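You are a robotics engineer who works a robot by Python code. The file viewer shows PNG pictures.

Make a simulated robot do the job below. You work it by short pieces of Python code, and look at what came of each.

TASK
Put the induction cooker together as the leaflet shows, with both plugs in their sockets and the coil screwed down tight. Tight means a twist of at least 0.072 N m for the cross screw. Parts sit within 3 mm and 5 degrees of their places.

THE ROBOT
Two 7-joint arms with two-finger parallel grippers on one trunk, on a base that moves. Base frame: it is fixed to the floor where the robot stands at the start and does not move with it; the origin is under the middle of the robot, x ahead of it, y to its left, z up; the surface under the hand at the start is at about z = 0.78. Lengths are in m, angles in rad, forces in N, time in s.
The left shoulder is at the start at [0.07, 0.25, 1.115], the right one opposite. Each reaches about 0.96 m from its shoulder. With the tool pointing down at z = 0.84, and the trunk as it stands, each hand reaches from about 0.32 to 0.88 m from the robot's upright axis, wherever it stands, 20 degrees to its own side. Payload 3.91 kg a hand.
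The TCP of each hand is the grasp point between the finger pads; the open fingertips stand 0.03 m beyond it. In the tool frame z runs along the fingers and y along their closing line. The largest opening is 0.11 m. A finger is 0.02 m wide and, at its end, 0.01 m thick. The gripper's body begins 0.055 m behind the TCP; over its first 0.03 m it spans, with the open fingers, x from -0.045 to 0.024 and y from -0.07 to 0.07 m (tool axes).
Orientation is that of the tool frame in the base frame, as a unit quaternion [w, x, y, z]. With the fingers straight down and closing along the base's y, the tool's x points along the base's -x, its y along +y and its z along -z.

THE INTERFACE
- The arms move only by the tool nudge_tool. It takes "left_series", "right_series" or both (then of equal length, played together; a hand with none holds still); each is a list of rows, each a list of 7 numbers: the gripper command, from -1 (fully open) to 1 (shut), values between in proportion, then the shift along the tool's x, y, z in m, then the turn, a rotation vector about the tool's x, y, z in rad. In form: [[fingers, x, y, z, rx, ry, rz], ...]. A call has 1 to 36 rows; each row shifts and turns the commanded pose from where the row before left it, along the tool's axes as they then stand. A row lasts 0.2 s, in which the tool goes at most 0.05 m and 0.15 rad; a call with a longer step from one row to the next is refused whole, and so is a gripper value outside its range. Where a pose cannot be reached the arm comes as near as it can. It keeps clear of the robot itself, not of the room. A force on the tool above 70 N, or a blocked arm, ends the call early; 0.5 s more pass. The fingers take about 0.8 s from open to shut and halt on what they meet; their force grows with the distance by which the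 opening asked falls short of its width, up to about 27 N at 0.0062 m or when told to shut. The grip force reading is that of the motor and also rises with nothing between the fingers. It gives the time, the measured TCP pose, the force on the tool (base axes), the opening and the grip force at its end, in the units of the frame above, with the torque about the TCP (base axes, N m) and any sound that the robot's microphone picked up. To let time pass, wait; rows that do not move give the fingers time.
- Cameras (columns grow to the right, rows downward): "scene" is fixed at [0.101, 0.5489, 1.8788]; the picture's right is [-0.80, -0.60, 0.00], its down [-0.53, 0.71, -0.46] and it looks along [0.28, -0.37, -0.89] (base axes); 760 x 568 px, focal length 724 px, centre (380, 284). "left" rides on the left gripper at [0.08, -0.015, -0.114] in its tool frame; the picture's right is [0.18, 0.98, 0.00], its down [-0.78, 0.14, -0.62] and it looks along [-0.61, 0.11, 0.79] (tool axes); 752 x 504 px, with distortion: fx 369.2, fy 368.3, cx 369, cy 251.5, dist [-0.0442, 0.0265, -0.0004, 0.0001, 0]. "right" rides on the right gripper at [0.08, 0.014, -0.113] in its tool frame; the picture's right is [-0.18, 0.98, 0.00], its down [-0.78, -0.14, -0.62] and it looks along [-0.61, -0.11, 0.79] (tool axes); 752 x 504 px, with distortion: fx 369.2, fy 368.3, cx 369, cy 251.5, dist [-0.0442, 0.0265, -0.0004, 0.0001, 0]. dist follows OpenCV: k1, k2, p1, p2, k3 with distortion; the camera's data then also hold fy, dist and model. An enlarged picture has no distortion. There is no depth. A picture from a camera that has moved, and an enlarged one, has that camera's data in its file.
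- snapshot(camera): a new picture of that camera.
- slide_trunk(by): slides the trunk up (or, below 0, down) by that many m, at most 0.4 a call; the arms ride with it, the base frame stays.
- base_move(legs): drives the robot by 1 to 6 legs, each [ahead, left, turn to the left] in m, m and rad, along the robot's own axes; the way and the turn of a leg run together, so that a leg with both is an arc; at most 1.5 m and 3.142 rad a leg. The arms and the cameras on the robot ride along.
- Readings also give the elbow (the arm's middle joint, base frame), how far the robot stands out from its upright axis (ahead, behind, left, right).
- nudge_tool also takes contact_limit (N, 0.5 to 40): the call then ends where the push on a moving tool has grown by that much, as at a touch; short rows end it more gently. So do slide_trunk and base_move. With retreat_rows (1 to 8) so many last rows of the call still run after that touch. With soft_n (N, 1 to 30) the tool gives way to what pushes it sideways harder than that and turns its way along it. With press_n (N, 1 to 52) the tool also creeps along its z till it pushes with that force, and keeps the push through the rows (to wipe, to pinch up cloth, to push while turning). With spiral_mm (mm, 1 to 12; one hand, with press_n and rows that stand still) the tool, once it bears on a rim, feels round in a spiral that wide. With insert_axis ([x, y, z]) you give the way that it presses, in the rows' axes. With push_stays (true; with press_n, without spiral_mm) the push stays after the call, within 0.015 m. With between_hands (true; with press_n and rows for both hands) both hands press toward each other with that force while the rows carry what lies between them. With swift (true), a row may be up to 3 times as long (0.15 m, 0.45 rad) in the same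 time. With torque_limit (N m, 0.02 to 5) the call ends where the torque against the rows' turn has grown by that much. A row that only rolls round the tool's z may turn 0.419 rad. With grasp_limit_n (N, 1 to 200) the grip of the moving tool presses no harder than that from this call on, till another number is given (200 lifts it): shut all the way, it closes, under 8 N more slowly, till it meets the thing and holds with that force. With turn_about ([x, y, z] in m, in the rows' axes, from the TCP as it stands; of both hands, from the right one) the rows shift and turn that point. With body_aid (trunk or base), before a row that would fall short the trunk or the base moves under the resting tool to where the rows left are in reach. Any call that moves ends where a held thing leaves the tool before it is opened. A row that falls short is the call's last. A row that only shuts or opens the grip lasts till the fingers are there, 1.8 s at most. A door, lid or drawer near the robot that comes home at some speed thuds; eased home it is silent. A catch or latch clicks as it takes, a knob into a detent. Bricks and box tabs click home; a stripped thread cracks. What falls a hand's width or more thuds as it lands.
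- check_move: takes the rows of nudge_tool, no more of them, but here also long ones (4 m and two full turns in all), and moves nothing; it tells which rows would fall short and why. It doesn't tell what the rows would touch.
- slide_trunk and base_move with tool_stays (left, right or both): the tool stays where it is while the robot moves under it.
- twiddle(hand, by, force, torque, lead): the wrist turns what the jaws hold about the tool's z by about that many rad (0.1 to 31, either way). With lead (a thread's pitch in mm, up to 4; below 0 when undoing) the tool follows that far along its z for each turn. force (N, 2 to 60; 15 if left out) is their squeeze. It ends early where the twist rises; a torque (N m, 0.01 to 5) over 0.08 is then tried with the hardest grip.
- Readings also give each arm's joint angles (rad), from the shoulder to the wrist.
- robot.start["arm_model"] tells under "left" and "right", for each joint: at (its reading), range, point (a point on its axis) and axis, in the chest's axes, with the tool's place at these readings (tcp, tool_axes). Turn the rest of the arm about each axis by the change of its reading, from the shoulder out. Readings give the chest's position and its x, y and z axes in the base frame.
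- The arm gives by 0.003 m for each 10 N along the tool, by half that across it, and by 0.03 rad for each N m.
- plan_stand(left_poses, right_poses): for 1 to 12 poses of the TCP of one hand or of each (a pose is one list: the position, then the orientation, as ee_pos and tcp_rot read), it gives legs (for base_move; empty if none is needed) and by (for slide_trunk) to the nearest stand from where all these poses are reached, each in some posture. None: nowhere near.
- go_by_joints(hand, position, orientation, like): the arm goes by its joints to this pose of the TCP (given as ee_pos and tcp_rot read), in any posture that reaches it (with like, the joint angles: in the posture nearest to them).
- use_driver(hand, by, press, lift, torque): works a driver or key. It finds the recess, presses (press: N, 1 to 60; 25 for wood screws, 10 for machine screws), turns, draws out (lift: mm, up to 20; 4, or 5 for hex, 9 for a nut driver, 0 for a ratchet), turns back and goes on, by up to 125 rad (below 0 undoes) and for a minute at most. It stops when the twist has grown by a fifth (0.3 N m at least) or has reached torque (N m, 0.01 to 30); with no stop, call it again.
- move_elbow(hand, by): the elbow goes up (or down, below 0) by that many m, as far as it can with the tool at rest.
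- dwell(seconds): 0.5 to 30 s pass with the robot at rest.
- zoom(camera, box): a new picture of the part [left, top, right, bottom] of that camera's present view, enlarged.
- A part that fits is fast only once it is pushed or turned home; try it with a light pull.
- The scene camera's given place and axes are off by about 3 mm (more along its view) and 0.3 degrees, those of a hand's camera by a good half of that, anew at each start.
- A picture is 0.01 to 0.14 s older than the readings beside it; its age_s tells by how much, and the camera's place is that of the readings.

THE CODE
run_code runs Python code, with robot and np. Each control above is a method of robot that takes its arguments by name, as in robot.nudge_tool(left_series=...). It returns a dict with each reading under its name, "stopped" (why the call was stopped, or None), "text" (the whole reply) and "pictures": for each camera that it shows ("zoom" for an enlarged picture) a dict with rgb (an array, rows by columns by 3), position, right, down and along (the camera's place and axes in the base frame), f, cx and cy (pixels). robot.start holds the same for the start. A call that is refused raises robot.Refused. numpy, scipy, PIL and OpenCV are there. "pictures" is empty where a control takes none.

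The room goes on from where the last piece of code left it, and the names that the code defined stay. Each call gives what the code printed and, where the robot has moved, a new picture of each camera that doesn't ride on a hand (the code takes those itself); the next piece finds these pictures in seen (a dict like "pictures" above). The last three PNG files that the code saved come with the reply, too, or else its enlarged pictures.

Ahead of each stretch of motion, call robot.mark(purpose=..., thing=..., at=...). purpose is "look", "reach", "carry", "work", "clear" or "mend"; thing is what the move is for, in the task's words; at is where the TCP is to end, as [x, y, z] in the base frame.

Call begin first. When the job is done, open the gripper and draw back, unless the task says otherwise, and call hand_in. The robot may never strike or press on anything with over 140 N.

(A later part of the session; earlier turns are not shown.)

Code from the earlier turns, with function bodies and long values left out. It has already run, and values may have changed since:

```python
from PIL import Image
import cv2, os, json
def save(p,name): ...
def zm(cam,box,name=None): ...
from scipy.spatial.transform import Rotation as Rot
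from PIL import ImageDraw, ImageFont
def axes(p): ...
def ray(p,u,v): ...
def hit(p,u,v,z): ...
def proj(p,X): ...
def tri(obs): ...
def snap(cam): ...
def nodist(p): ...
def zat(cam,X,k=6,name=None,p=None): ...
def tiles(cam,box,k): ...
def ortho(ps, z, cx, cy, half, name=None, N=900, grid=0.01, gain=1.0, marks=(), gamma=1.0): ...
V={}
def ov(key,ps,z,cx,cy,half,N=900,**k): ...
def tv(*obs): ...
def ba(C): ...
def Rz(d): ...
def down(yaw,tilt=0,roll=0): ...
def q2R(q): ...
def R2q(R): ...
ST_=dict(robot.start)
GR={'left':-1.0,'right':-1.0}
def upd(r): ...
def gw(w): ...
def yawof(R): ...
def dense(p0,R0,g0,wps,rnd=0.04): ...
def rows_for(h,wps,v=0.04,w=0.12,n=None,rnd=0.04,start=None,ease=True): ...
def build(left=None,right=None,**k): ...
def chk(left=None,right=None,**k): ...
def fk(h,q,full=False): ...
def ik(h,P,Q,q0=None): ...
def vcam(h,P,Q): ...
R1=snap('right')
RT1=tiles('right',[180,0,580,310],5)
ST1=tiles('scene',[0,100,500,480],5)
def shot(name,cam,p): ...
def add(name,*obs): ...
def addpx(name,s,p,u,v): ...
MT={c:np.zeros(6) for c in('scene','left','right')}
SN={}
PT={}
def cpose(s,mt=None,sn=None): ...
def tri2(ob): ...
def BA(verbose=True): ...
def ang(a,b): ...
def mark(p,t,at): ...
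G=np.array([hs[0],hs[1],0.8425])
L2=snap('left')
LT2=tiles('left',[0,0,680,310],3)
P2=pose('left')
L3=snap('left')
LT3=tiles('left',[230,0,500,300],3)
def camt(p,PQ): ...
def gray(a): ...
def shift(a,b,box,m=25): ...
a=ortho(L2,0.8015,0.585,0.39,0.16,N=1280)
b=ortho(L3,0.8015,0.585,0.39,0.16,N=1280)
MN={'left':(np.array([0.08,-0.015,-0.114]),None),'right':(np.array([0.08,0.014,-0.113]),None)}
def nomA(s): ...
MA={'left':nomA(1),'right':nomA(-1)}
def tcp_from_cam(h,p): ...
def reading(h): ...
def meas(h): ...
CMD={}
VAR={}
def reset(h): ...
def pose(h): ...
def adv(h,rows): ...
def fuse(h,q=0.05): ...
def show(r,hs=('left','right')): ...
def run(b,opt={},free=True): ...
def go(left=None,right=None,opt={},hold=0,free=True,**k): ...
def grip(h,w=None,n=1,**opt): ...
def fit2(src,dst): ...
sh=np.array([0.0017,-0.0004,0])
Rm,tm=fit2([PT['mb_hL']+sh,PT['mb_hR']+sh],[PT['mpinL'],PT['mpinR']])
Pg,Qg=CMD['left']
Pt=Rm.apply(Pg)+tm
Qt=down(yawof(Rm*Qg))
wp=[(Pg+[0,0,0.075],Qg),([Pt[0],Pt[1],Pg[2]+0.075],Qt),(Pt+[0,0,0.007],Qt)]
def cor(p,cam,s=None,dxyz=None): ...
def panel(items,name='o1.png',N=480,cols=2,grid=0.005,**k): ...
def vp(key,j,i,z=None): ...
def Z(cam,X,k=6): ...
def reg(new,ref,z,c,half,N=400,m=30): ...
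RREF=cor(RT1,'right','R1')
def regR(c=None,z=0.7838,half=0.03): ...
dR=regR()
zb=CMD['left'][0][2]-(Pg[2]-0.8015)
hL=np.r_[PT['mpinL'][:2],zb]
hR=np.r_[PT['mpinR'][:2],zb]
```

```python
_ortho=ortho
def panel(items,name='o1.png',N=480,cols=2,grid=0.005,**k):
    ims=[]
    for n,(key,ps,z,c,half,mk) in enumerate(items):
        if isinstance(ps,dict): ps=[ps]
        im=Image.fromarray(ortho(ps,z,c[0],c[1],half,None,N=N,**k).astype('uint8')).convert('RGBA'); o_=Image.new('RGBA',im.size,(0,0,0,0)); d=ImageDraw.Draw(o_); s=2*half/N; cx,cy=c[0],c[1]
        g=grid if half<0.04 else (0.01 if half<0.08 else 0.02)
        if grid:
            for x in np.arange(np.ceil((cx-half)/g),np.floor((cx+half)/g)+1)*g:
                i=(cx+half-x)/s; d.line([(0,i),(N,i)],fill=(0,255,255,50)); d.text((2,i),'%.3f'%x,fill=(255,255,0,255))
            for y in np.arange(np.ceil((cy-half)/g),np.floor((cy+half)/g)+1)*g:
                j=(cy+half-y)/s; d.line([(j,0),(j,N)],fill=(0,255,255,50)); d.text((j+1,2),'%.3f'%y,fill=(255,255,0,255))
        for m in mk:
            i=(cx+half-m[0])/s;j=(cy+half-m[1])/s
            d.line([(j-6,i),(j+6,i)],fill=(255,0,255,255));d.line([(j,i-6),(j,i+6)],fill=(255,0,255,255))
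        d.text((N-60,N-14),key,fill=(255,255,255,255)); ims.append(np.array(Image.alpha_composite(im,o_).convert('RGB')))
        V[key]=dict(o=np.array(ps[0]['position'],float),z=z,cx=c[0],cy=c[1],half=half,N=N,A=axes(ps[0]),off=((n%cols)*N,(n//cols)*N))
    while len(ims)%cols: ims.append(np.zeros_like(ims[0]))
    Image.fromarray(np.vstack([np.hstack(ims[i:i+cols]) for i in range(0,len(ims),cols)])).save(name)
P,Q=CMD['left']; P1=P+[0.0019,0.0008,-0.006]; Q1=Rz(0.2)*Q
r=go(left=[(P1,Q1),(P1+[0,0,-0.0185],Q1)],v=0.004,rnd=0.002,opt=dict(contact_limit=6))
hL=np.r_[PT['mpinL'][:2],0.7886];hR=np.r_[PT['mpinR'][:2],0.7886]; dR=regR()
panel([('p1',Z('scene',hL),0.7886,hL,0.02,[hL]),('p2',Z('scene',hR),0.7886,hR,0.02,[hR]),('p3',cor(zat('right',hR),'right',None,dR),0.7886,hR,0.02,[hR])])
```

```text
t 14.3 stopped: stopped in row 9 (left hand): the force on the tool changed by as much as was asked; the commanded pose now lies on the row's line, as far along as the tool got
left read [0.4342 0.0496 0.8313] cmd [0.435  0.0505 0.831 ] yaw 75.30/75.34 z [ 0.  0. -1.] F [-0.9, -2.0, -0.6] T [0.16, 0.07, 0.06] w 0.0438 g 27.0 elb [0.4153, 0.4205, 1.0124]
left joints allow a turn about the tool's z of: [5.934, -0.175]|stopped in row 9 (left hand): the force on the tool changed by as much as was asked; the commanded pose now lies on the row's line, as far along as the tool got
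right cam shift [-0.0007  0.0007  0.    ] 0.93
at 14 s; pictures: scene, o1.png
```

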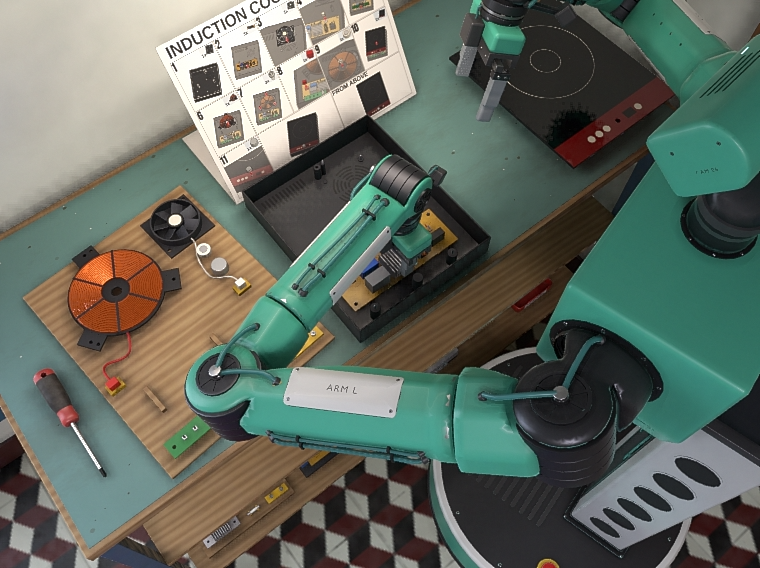

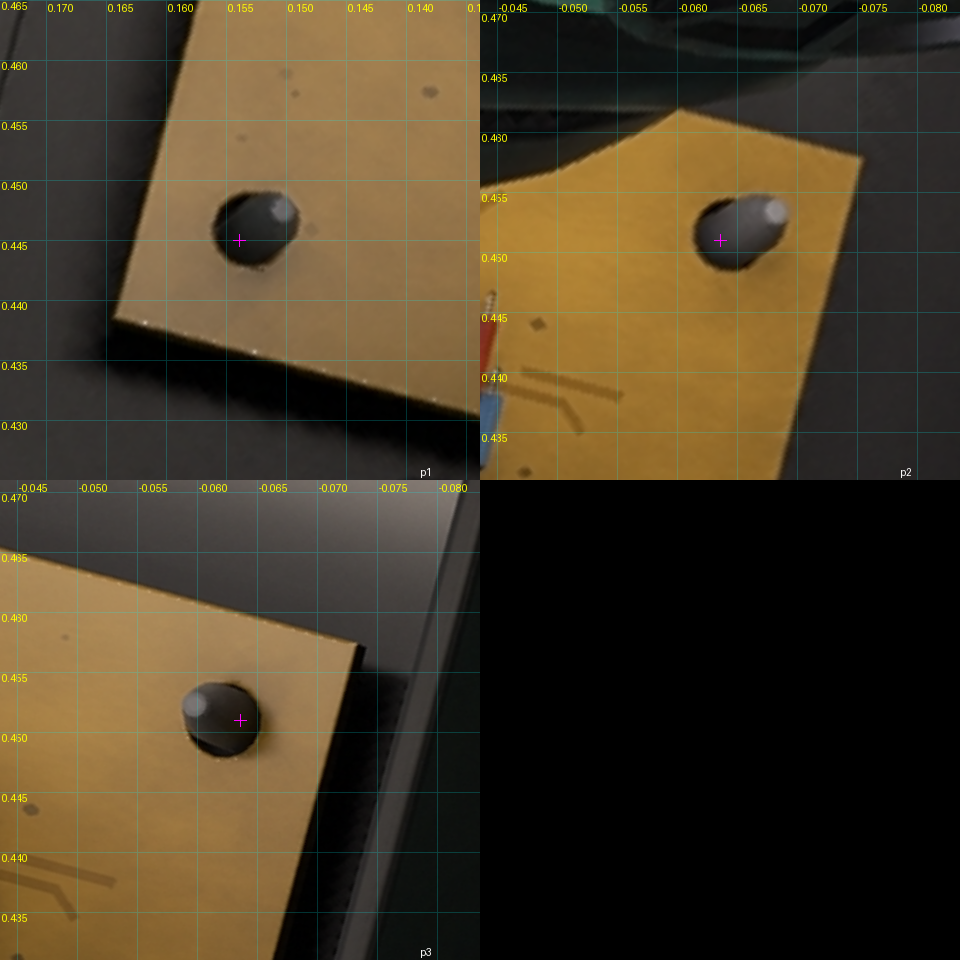

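```python
P,Q=CMD['left']
r=go(left=[(P+[0,0,-0.005],Q)],v=0.0015,ease=False,opt=dict(contact_limit=10),hold=0)
dR=regR()
panel([('p1',Z('scene',hL),0.7886,hL,0.02,[hL]),('p2',Z('scene',hR),0.7886,hR,0.02,[hR]),('p3',cor(zat('right',hR),'right',None,dR),0.7886,hR,0.02,[hR])])
```

```text
t 15.7 stopped: stopped in row 4 (left hand): the force on the tool changed by as much as was asked; the commanded pose now lies on the row's line, as far along as the tool got
left read [0.4344 0.0496 0.8313] cmd [0.4352 0.0505 0.831 ] yaw 75.30/75.33 z [ 0.  0. -1.] F [0.0, -2.3, -0.2] T [0.17, -0.02, 0.02] w 0.0438 g 26.3 elb [0.4184, 0.4227, 1.0119]
left joints allow a turn about the tool's z of: [5.934, -0.175]|stopped in row 4 (left hand): the force on the tool changed by as much as was asked; the commanded pose now lies on the row's line, as far along as the tool got
right cam shift [-0.0008  0.0007  0.    ] 0.92
at 16 s; pictures: scene, o1.png
```

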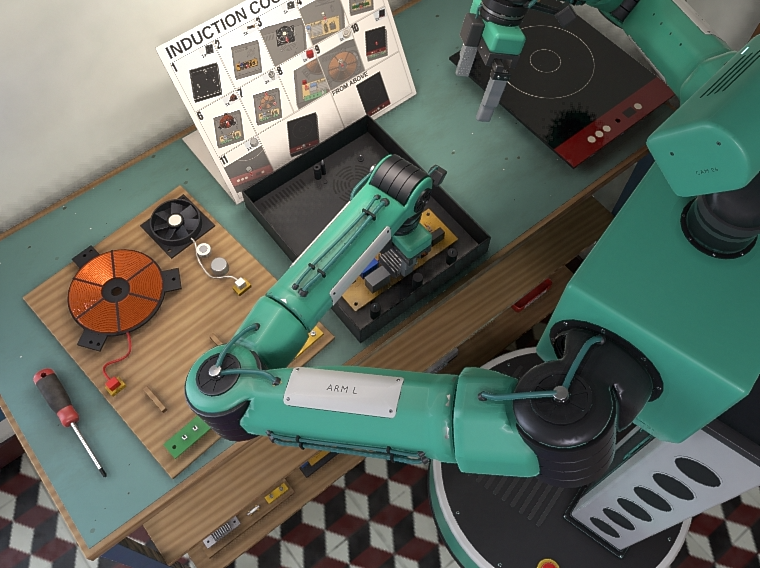

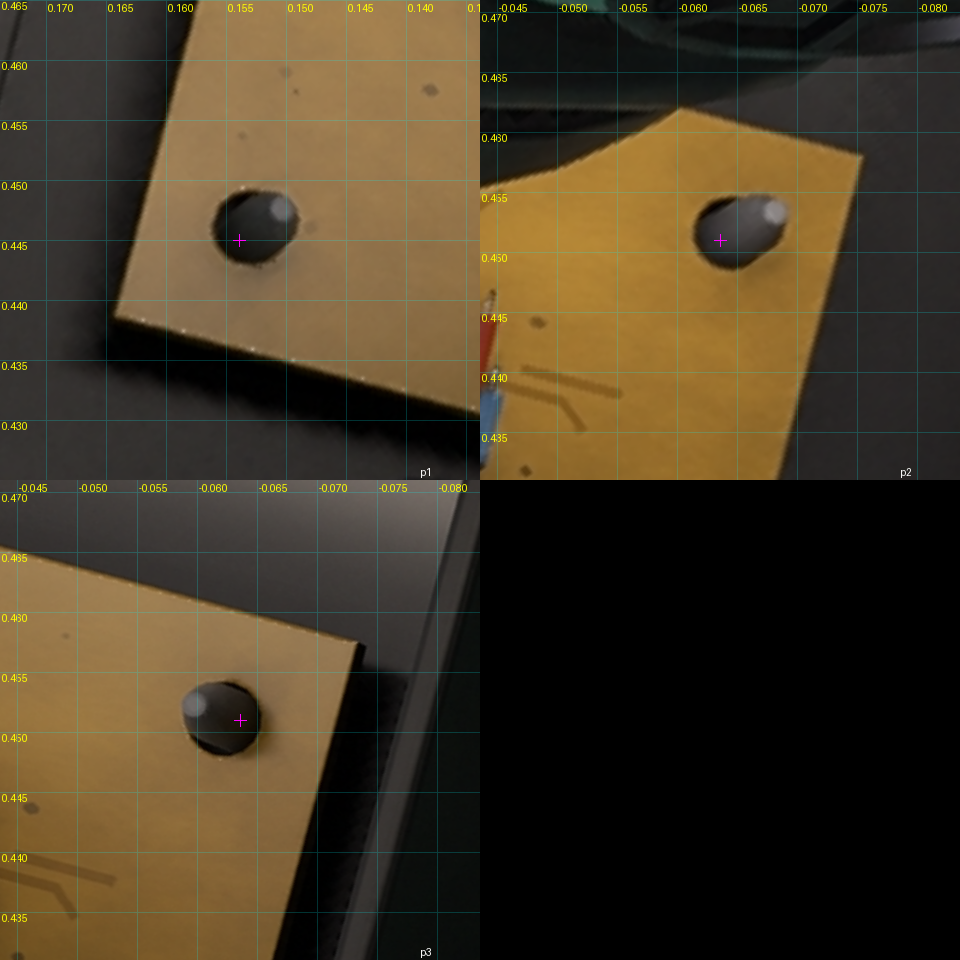

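```python
ST2=tiles('scene',[0,180,300,490],6); SC2=cor(ST2,'scene')
panel([('q1',SC2,0.7885,[0.79,0.222],0.065,[]),('q2',SC2,0.806,[0.79,0.222],0.065,[])],N=650)
panel([('q3',SC2,0.8025,[0.775,0.38],0.125,[])],name='o2.png',N=1000,cols=1)
zm('scene',[135,190,225,257],'z1.png')
```

```text
at 16 s; pictures: o1.png, o2.png, z1.png
```

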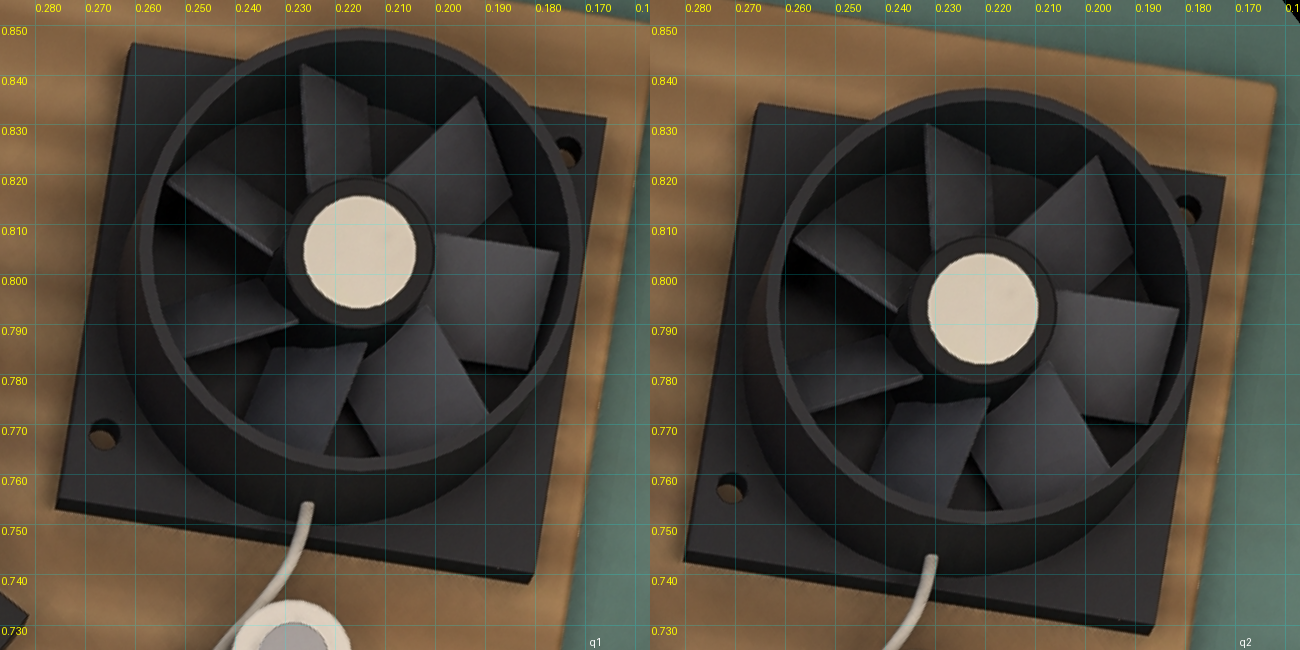

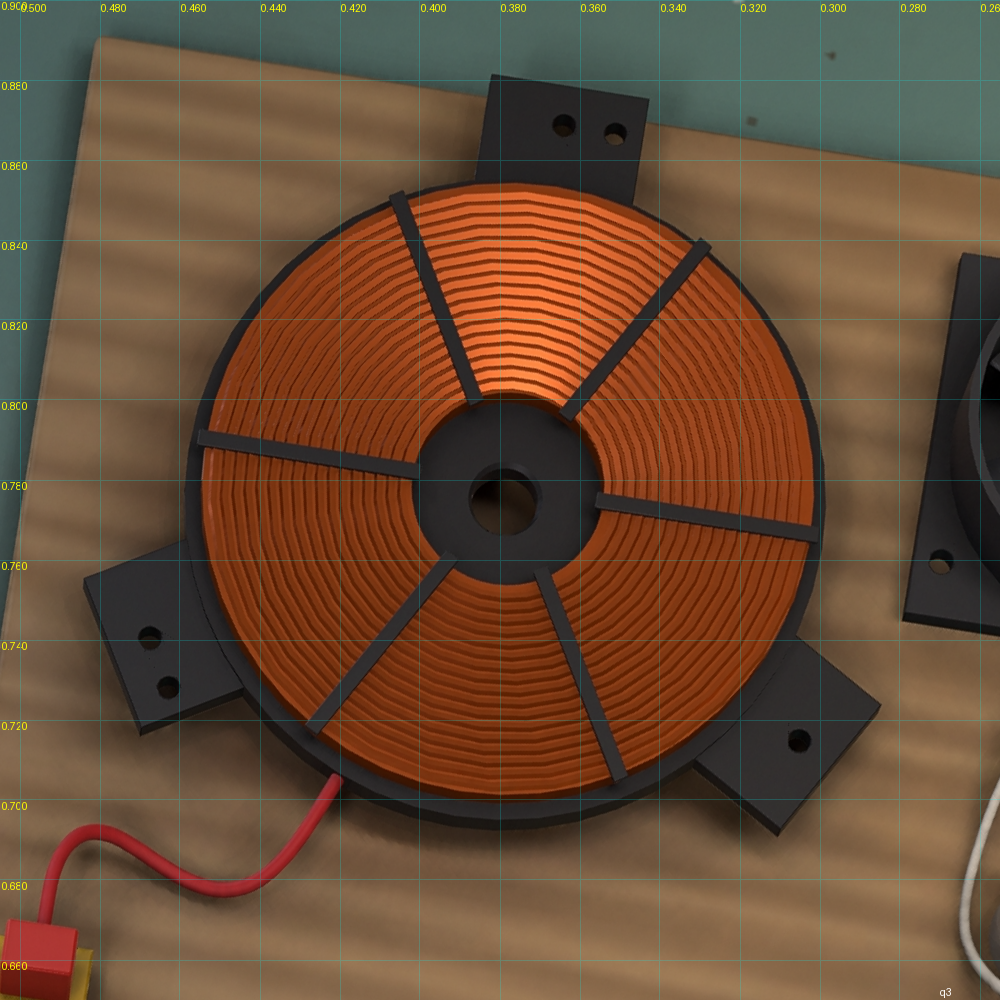

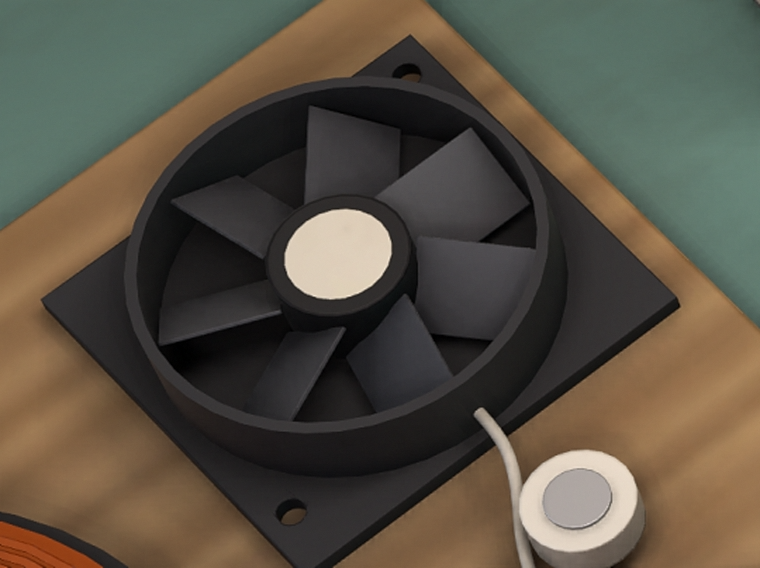

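```python
fhL=vp('q1',105,434);fhR=vp('q1',566,152);fc=np.mean([vp('q1',*q) for q in[(132,43),(607,118),(58,500),(532,575)]],0);print(fhL,fhR,fc,ang(vp('q1',58,500),vp('q1',132,43)))
COIL=dict(sF=vp('q3',564,125),pF=vp('q3',615,133),sL=vp('q3',150,637),pL=vp('q3',168,687),sR=vp('q3',799,740),c=vp('q3',504,501)); print(COIL)
P,Q=CMD['left']; mark('clear','main board',P+[0,0,0.07])
r=grip('left',0.051)
Gf=np.array([fc[0],fc[1],0.822]); mark('reach','fan',Gf)
wp=[(P+[0,0,0.075],Q,gw(0.051)),([0.62,0.20,0.92],down(30),gw(0.09)),(Gf+[0,0,0.085],down(-9),gw(0.106)),(Gf+[0,0,0.04],)]
chk(left=wp)
r=go(left=wp,rnd=0.05)
save(snap('left'),'l.png')
```

```text
[0.7682 0.266  0.7885] [0.8246 0.1738 0.7885] [0.7932 0.2206 0.7885] -9.19781942308525
{'sF': array([0.8688, 0.364 , 0.8025]), 'pF': array([0.8668, 0.3513, 0.8025]), 'sL': array([0.7408, 0.4675, 0.8025]), 'pL': array([0.7283, 0.463 , 0.8025]), 'sR': array([0.715 , 0.3053, 0.8025]), 'c': array([0.7748, 0.379 , 0.8025])}
t 16.4 stopped: None
left read [0.4341 0.0498 0.8309] cmd [0.4352 0.0505 0.831 ] yaw 75.30/75.33 z [-0.0012  0.0016 -1.    ] F [-0.2, -0.4, -0.3] T [0.0, -0.02, 0.02] w 0.0505 g 0.0 elb [0.4184, 0.4227, 1.0119]
left joints allow a turn about the tool's z of: [5.934, -0.175]|left_mean force: [-0.36, -0.6, 0.23]|right_mean force: [-0.04, -0.16, -0.11]
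rows 17
every row is in reach
t 21.1 stopped: None
left read [0.7928 0.2211 0.864 ] cmd [0.7934 0.2218 0.863 ] yaw -9.06/-9.00 z [ 0.0058 -0.0025 -1.    ] F [0.1, -0.1, 0.4] T [0.0, 0.01, -0.02] w 0.1054 g 0.0 elb [0.4486, 0.3696, 1.0681]
left joints allow a turn about the tool's z of: [3.316, -2.618]
at 21 s; pictures: scene, l.png
```

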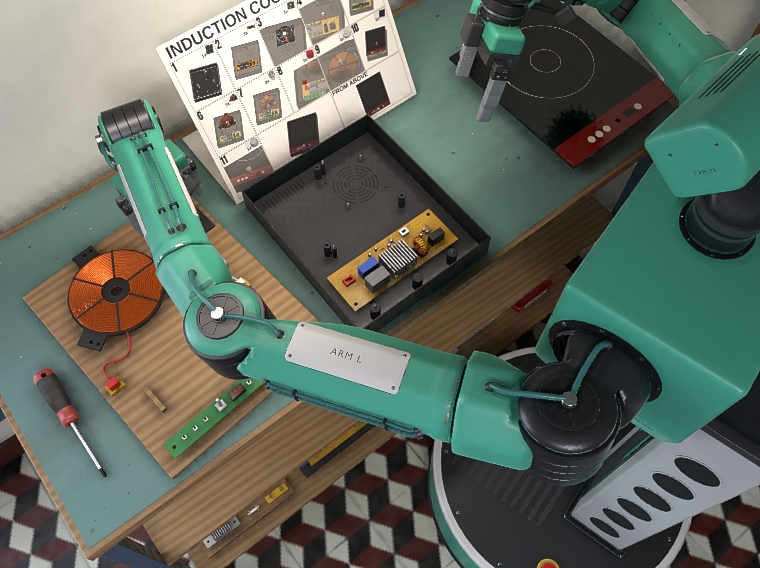

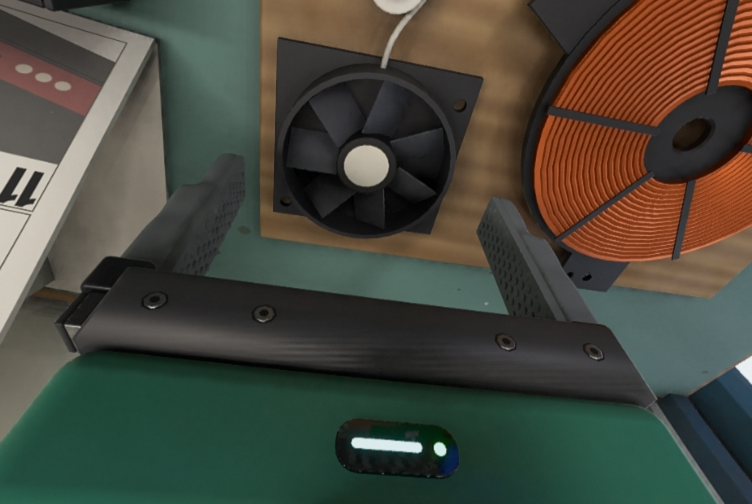

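```python
L4=snap('left'); LT4=tiles('left',[230,0,752,300],3); shot('L4','left',L4); LC4=cor(LT4,'left')
panel([('r1',LC4,0.7885,[0.79,0.222],0.065,[fhL,fhR,fc]),('r2',LC4,0.806,[0.79,0.222],0.065,[fc])],N=650,gamma=0.7)
panel([('r3',LC4,0.8025,[0.775,0.38],0.125,list(COIL.values()))],name='o2.png',N=1000,cols=1,gamma=0.7)
zm('left',[510,0,752,260],'z1.png')
```

```text
at 21 s; pictures: o1.png, o2.png, z1.png
```

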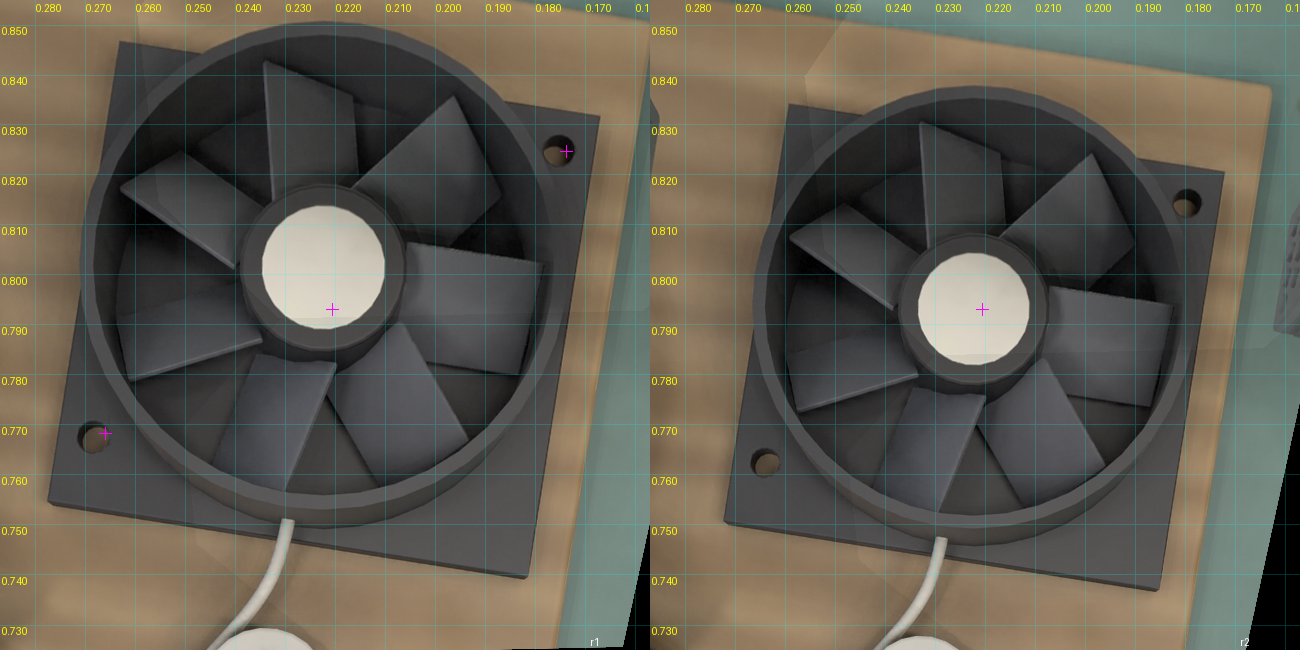

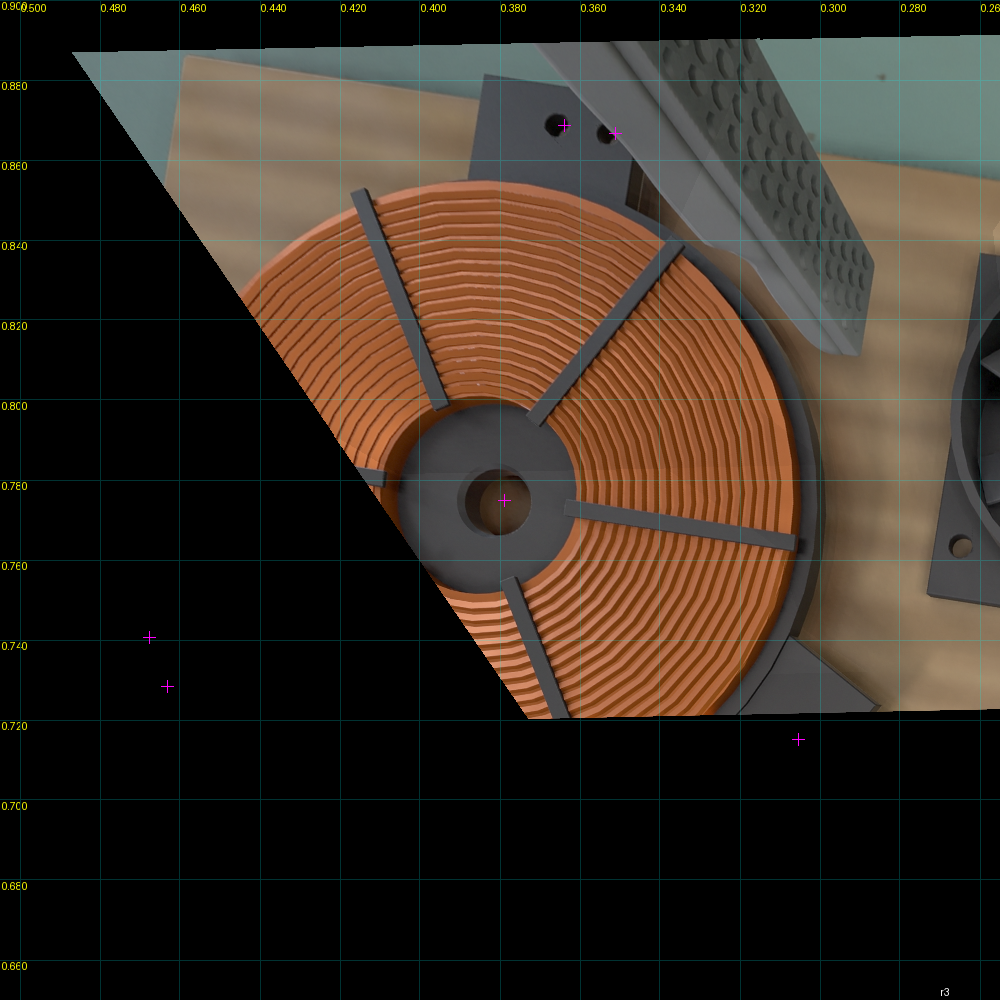

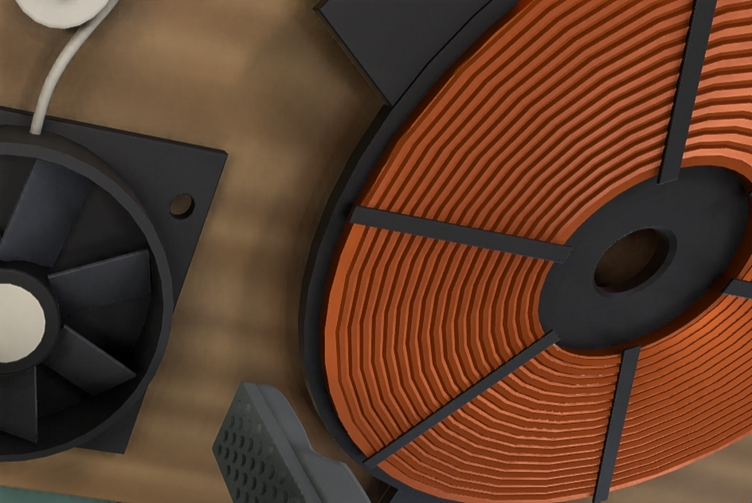

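```python
Gf=np.array([0.7932,0.2212,0.8222])
r=go(left=[(Gf,down(-9.1),gw(0.100))],v=0.02)
r=grip('left',None)
L5=snap('left'); save(L5,'l.png'); LT5=cor(tiles('left',[200,0,560,300],3),'left')
panel([('r1',LT5,0.7885,[0.79,0.222],0.065,[fhL,fhR,fc]),('r2',LT5,0.806,[0.79,0.222],0.065,[fc])],N=650,gamma=0.7)
```

```text
t 22.5 stopped: None
left read [0.7934 0.2195 0.8225] cmd [0.7936 0.221  0.8219] yaw -9.06/-9.05 z [-0.002   0.0002 -1.    ] F [0.1, -0.2, 0.0] T [-0.01, 0.0, -0.03] w 0.0996 g 0.1 elb [0.4469, 0.3622, 1.0486]
left joints allow a turn about the tool's z of: [3.142, -2.793]
t 23.5 stopped: None
left read [0.7924 0.2195 0.8232] cmd [0.7936 0.221  0.8219] yaw -8.95/-9.05 z [-0.002   0.0002 -1.    ] F [0.5, 0.8, 2.5] T [0.06, 0.09, -0.03] w 0.086 g 27.0 elb [0.4465, 0.3586, 1.0496]
left joints allow a turn about the tool's z of: [3.142, -2.793]|left_mean force: [0.23, 0.34, 1.92]|right_mean force: [0.07, -0.03, 0.01]
at 24 s; pictures: scene, l.png, o1.png
```

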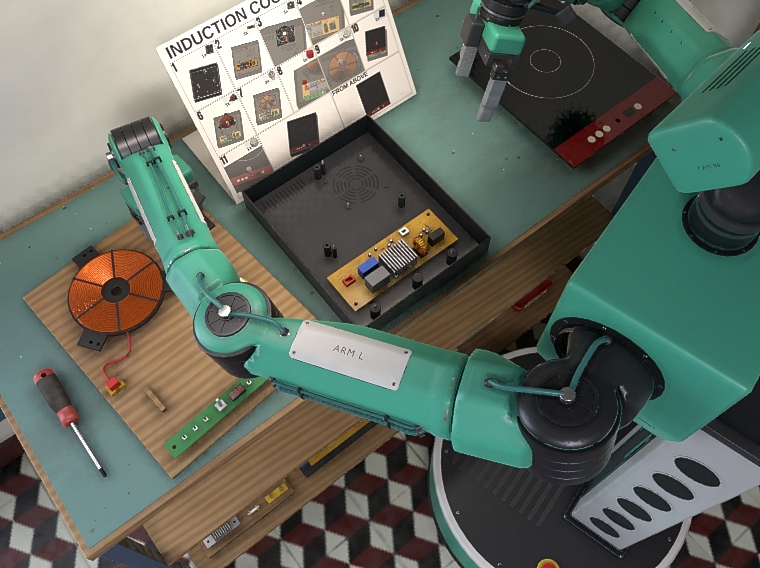

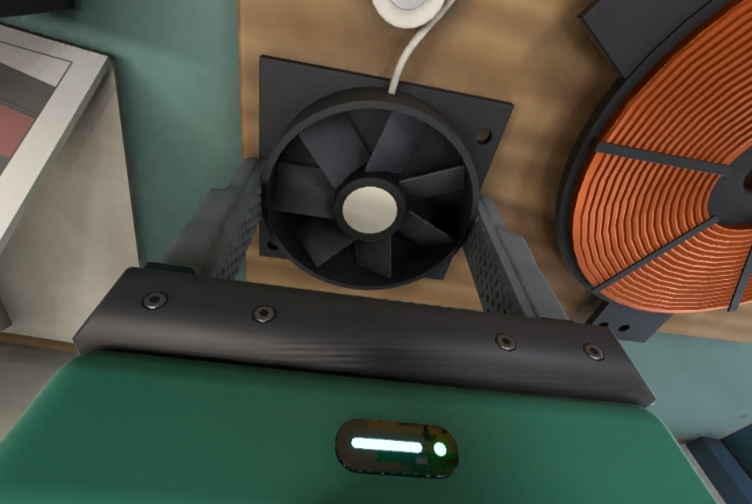

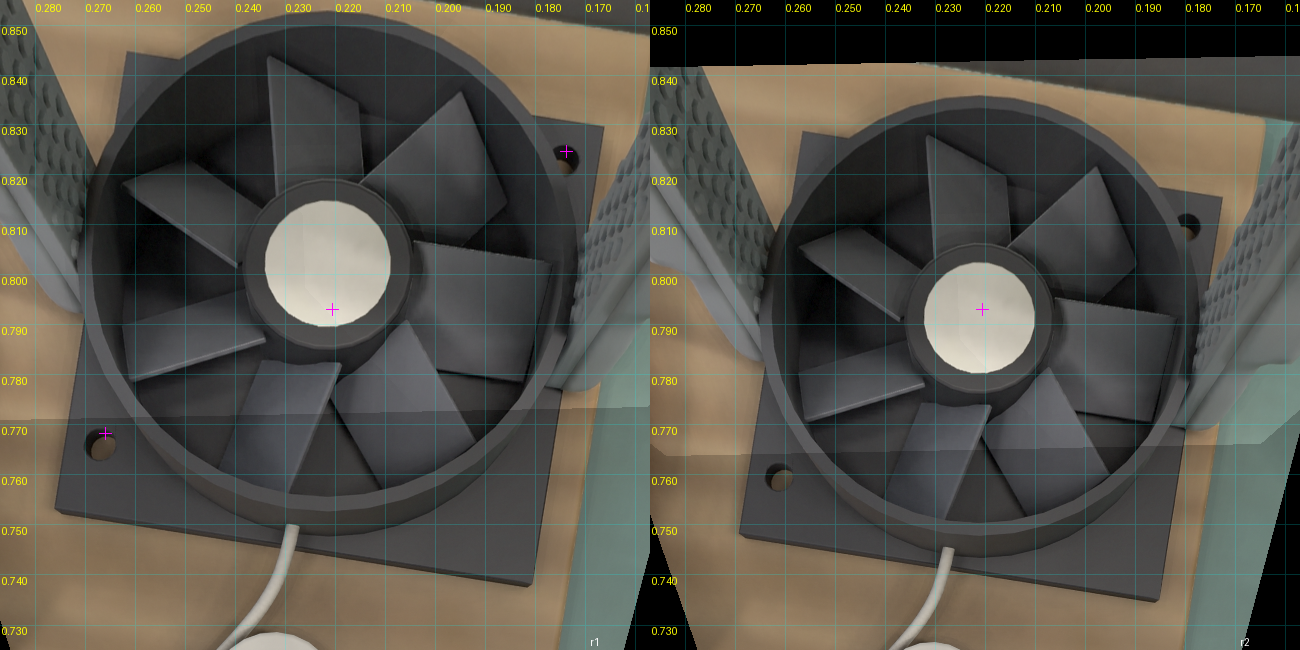

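```python
Pg,Qg=CMD['left']; Rm,tm=fit2([fhL,fhR],[PT['fpinL'],PT['fpinR']]); Pt=Rm.apply(Pg)+tm; Qt=down(yawof(Rm*Qg)); print(Pt,yawof(Qt))
mark('carry','fan',Pt+[0,0,0.002])
r=go(left=[(Pg+[0,0,0.07],Qg),([0.70,0.19,0.895],down(-12)),([0.668,0.108,0.895],down(-13))],rnd=0.04,v=0.03)
save(snap('left'),'l.png'); zat('right',[0.63,0.2,0.83],4,'z1.png'); zat('scene',[0.63,0.22,0.83],4,'z2.png')
```

```text
[ 0.5982 -0.0409  0.8219] -14.846890756859601
t 25.9 stopped: None
left read [0.6684 0.1088 0.897 ] cmd [0.6685 0.1089 0.8956] yaw -12.86/-12.95 z [ 0.  0. -1.] F [0.1, 0.6, -1.0] T [0.02, -0.01, -0.02] w 0.086 g 26.5 elb [0.4362, 0.3997, 1.0649]
left joints allow a turn about the tool's z of: [3.665, -2.269]
at 26 s; pictures: scene, l.png, z1.png, z2.png
```

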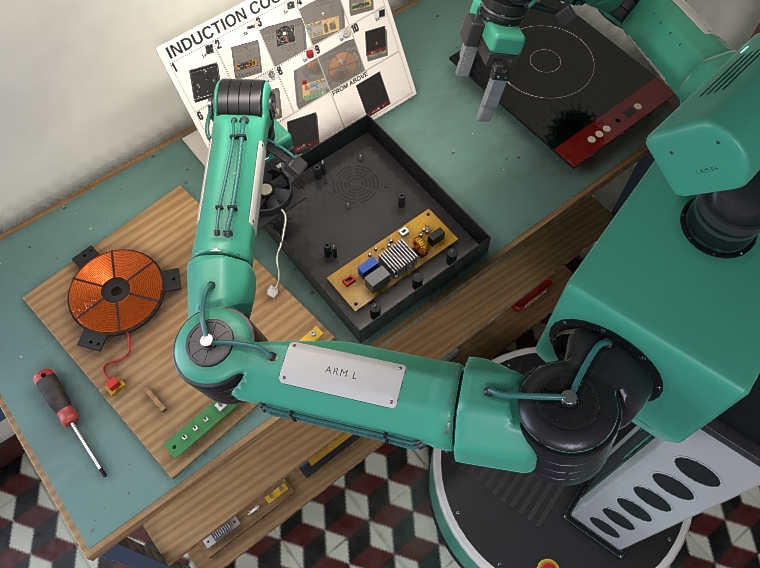

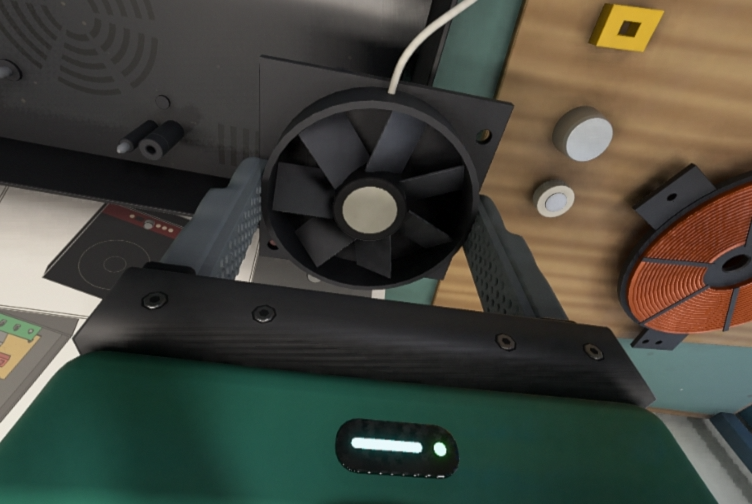

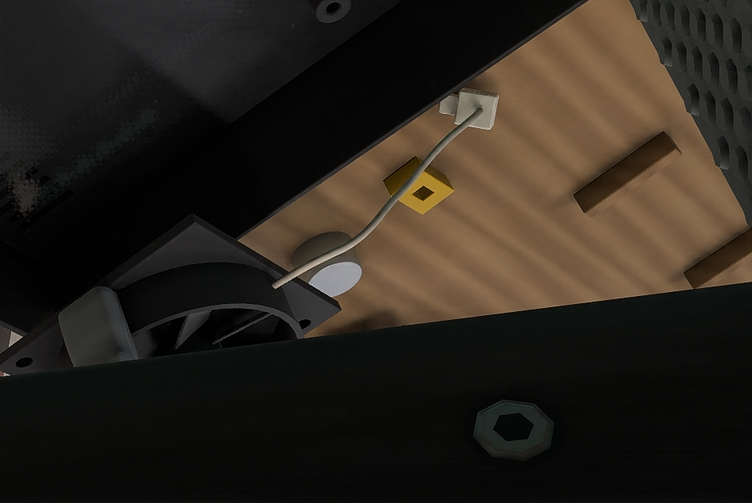

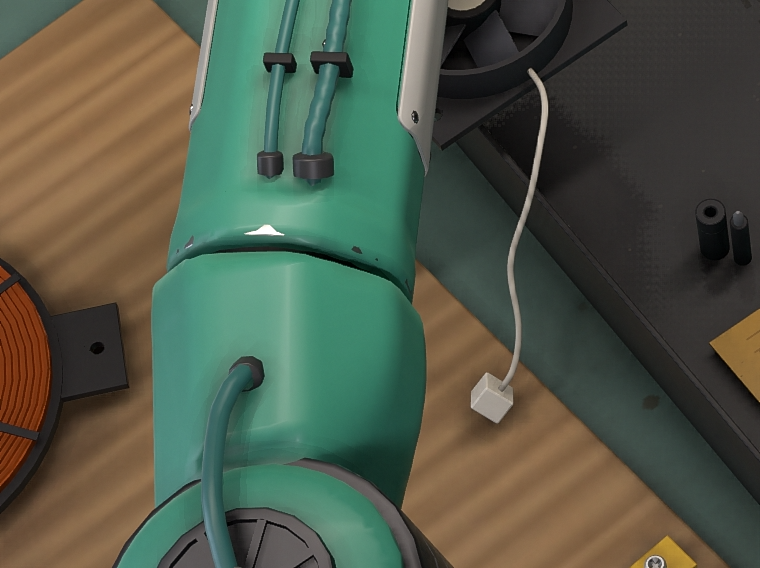

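```python
zs=zat('scene',[0.63,0.22,0.83],4); zr=zat('right',[0.63,0.2,0.83],4); dR=regR()
zs=cor(zs,'scene'); zr=cor(zr,'right',None,dR)
X,e=tri([(zs,503,388),(zr,480,110)]); print('lead at plug',X,e)
X0,e=tri([(zs,531,71),(zr,275,286)]); print('lead at fan',X0,e,np.linalg.norm(X-X0))
zat('scene',X,12,'z1.png'); zat('right',X,12,'z2.png')
def curve(pa,ua,pb,ub,n=12):
    # match two picture curves by epipolar crossing
    ua=np.array(ua,float);ub=np.array(ub,float);out=[]
    tb=np.linspace(0,len(ub)-1,400);UB=np.stack([np.interp(tb,range(len(ub)),ub[:,k]) for k in(0,1)],-1)
    for u in ua:
        best=min(((tri([(pa,*u),(pb,*w)])) for w in UB[::2]),key=lambda x:x[1][0]); out.append(best[0])
    return np.array(out)
cv_=curve(zs,[(531,71),(543,95),(540,140),(531,190),(517,230),(511,270),(516,315),(517,350),(511,375),(503,388)],zr,[(275,286),(310,267),(345,250),(372,226),(395,198),(420,170),(440,147),(462,127),(480,110)]); print(cv_, np.linalg.norm(np.diff(cv_,axis=0),axis=1).sum())
```

```text
right cam shift [-0.0007  0.0008  0.    ] 0.9
lead at plug [0.5659 0.2173 0.8033] [np.float64(0.0), np.float64(0.0)]
lead at fan [0.6234 0.1196 0.8715] [np.float64(0.3), np.float64(0.3)] 0.13228604469643146
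[[0.6231 0.1198 0.8717]
 [0.6117 0.1256 0.8713]
 [0.6015 0.1406 0.8653]
 [0.5947 0.1564 0.8533]
 [0.5926 0.17   0.8416]
 [0.5871 0.1823 0.8312]
 [0.5762 0.1937 0.8209]
 [0.5684 0.2036 0.8137]
 [0.5655 0.212  0.8073]
 [0.566  0.2173 0.8033]] 0.13887217413439906
at 26 s; pictures: z1.png, z2.png
```

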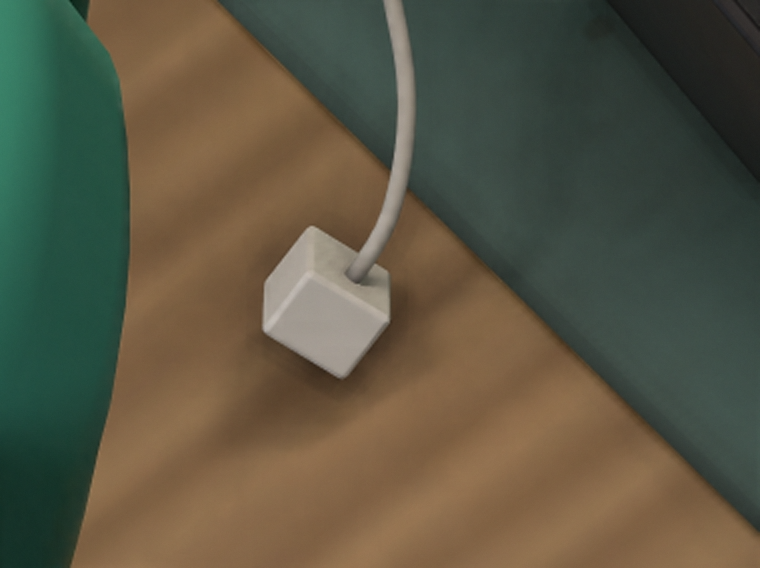

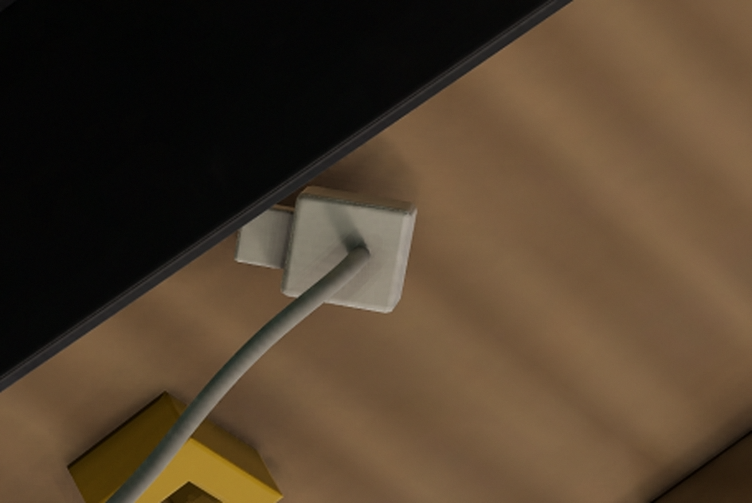

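```python
zs=cor(zat('scene',X,12),'scene'); zr=cor(zat('right',X,12),'right',None,dR)
sp=dict(A=(312,227),B=(388,270),C=(389,322),G=(312,274)); rp=dict(a=(298,193),b=(410,212),c=(390,312),d=(283,292))
for k,u in sp.items():
    for l,w in rp.items():
        Y,e=tri([(zs,*u),(zr,*w)])
        if e[0]<1.2: print(k,l,Y,e)
r=upd(robot.dwell(seconds=0.5)) if False else None
```

```text
A d [0.577  0.2152 0.801 ] [np.float64(0.1), np.float64(0.1)]
B a [0.567  0.2117 0.7935] [np.float64(0.3), np.float64(0.3)]
C b [0.5583 0.2202 0.8018] [np.float64(0.0), np.float64(0.0)]
G c [0.5688 0.2232 0.8093] [np.float64(0.3), np.float64(0.3)]
at 26 s; pictures: 267_zoom.png, 269_zoom.png
```

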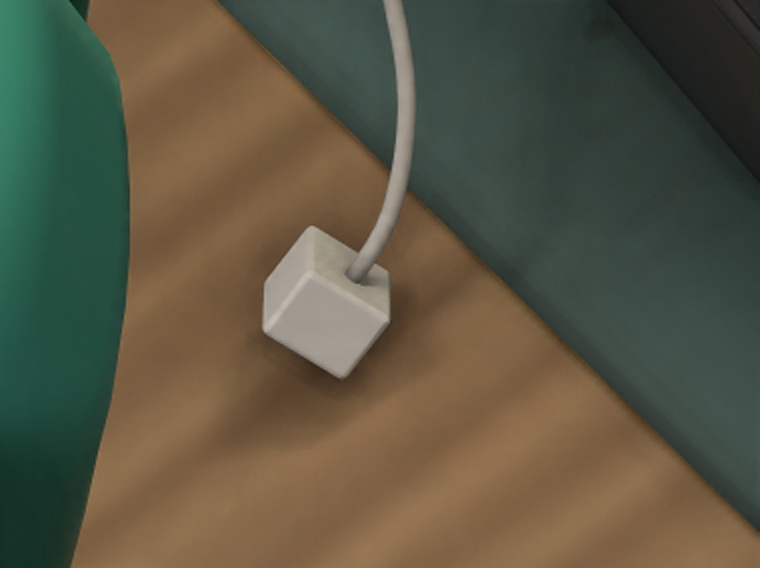

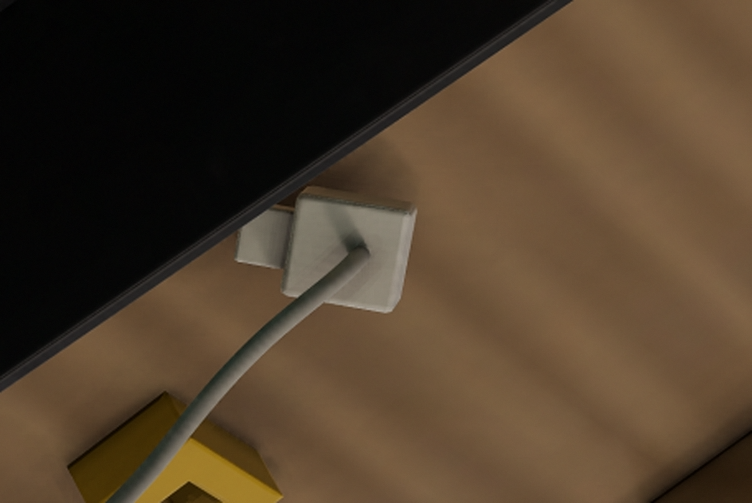

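```python
P,Q=CMD['left']
r=go(left=[([0.668,0.135,1.01],Q),([Pt[0],Pt[1],1.01],Qt),([Pt[0],Pt[1],0.975],Qt)],rnd=0.035,v=0.025)
save(snap('left'),'l.png'); save(snap('right'),'r.png'); zat('scene',[0.52,-0.02,0.9],4,'z2.png')
```

```text
t 30.1 stopped: None
left read [ 0.5979 -0.0443  0.9754] cmd [ 0.5981 -0.0416  0.9749] yaw -14.93/-14.87 z [-0.0045 -0.0034 -1.    ] F [0.8, 0.5, -1.3] T [0.01, 0.0, 0.05] w 0.086 g 27.2 elb [0.468, 0.3012, 1.1053]
left joints allow a turn about the tool's z of: [4.014, -1.92]
at 30 s; pictures: scene, l.png, r.png, z2.png
```

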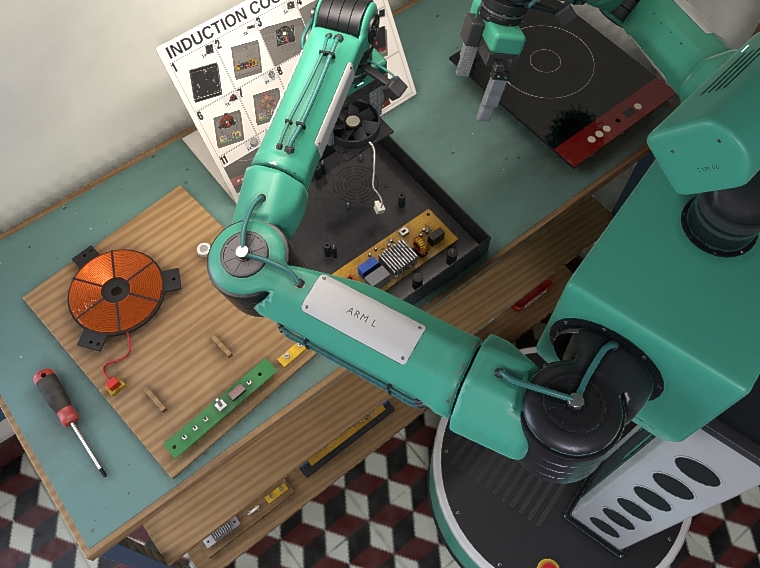

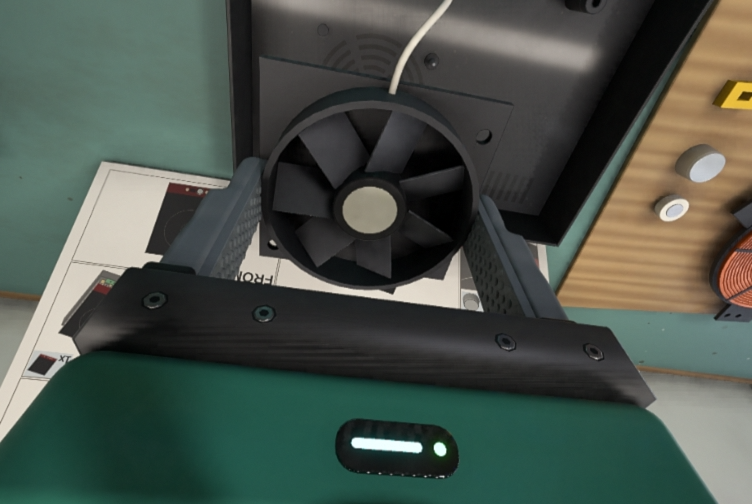

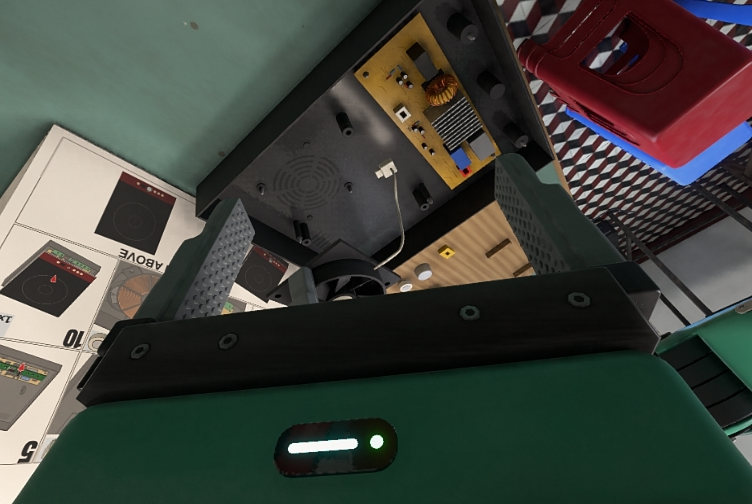

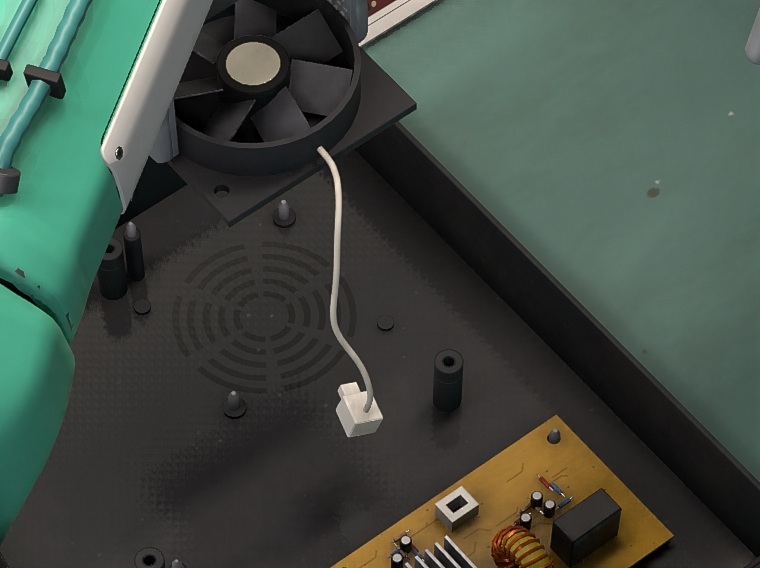

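```python
zs=cor(zat('scene',[0.52,-0.02,0.9],4),'scene'); dR=regR(PT['fpinL']+[-0.0,-0.03,0],half=0.025); Rr=cor(snap('right'),'right',None,dR)
X,e=tri([(zs,366,408),(Rr,394,171)]); print('lead at plug',X,e)
X0,e=tri([(zs,321,149),(Rr,376,267)]); print('lead at fan',X0,e,np.linalg.norm(X-X0))
Rb,tb=fit2([PT['mb_hL'],PT['mb_hR']],[PT['mpinL'],PT['mpinR']])
def onboard(p): return Rb.apply(p)+tb+[0,0,-0.0113]
SB=cor(tiles('scene',[320,190,470,310],6),'scene'); RB=cor(tiles('right',[340,10,520,200],5),'right',None,dR)
panel([('s1',SB,0.799,[0.455,0.0],0.065,[X]),('s2',RB,0.799,[0.455,0.0],0.065,[X])],N=650)
```

```text
right cam shift [-0.0007  0.0006  0.    ] 0.81
lead at plug [0.5071 0.0012 0.842 ] [np.float64(0.0), np.float64(0.0)]
lead at fan [ 0.5527 -0.0297  0.9499] [np.float64(0.7), np.float64(0.7)] 0.12113338690731323
at 30 s; pictures: o1.png
```

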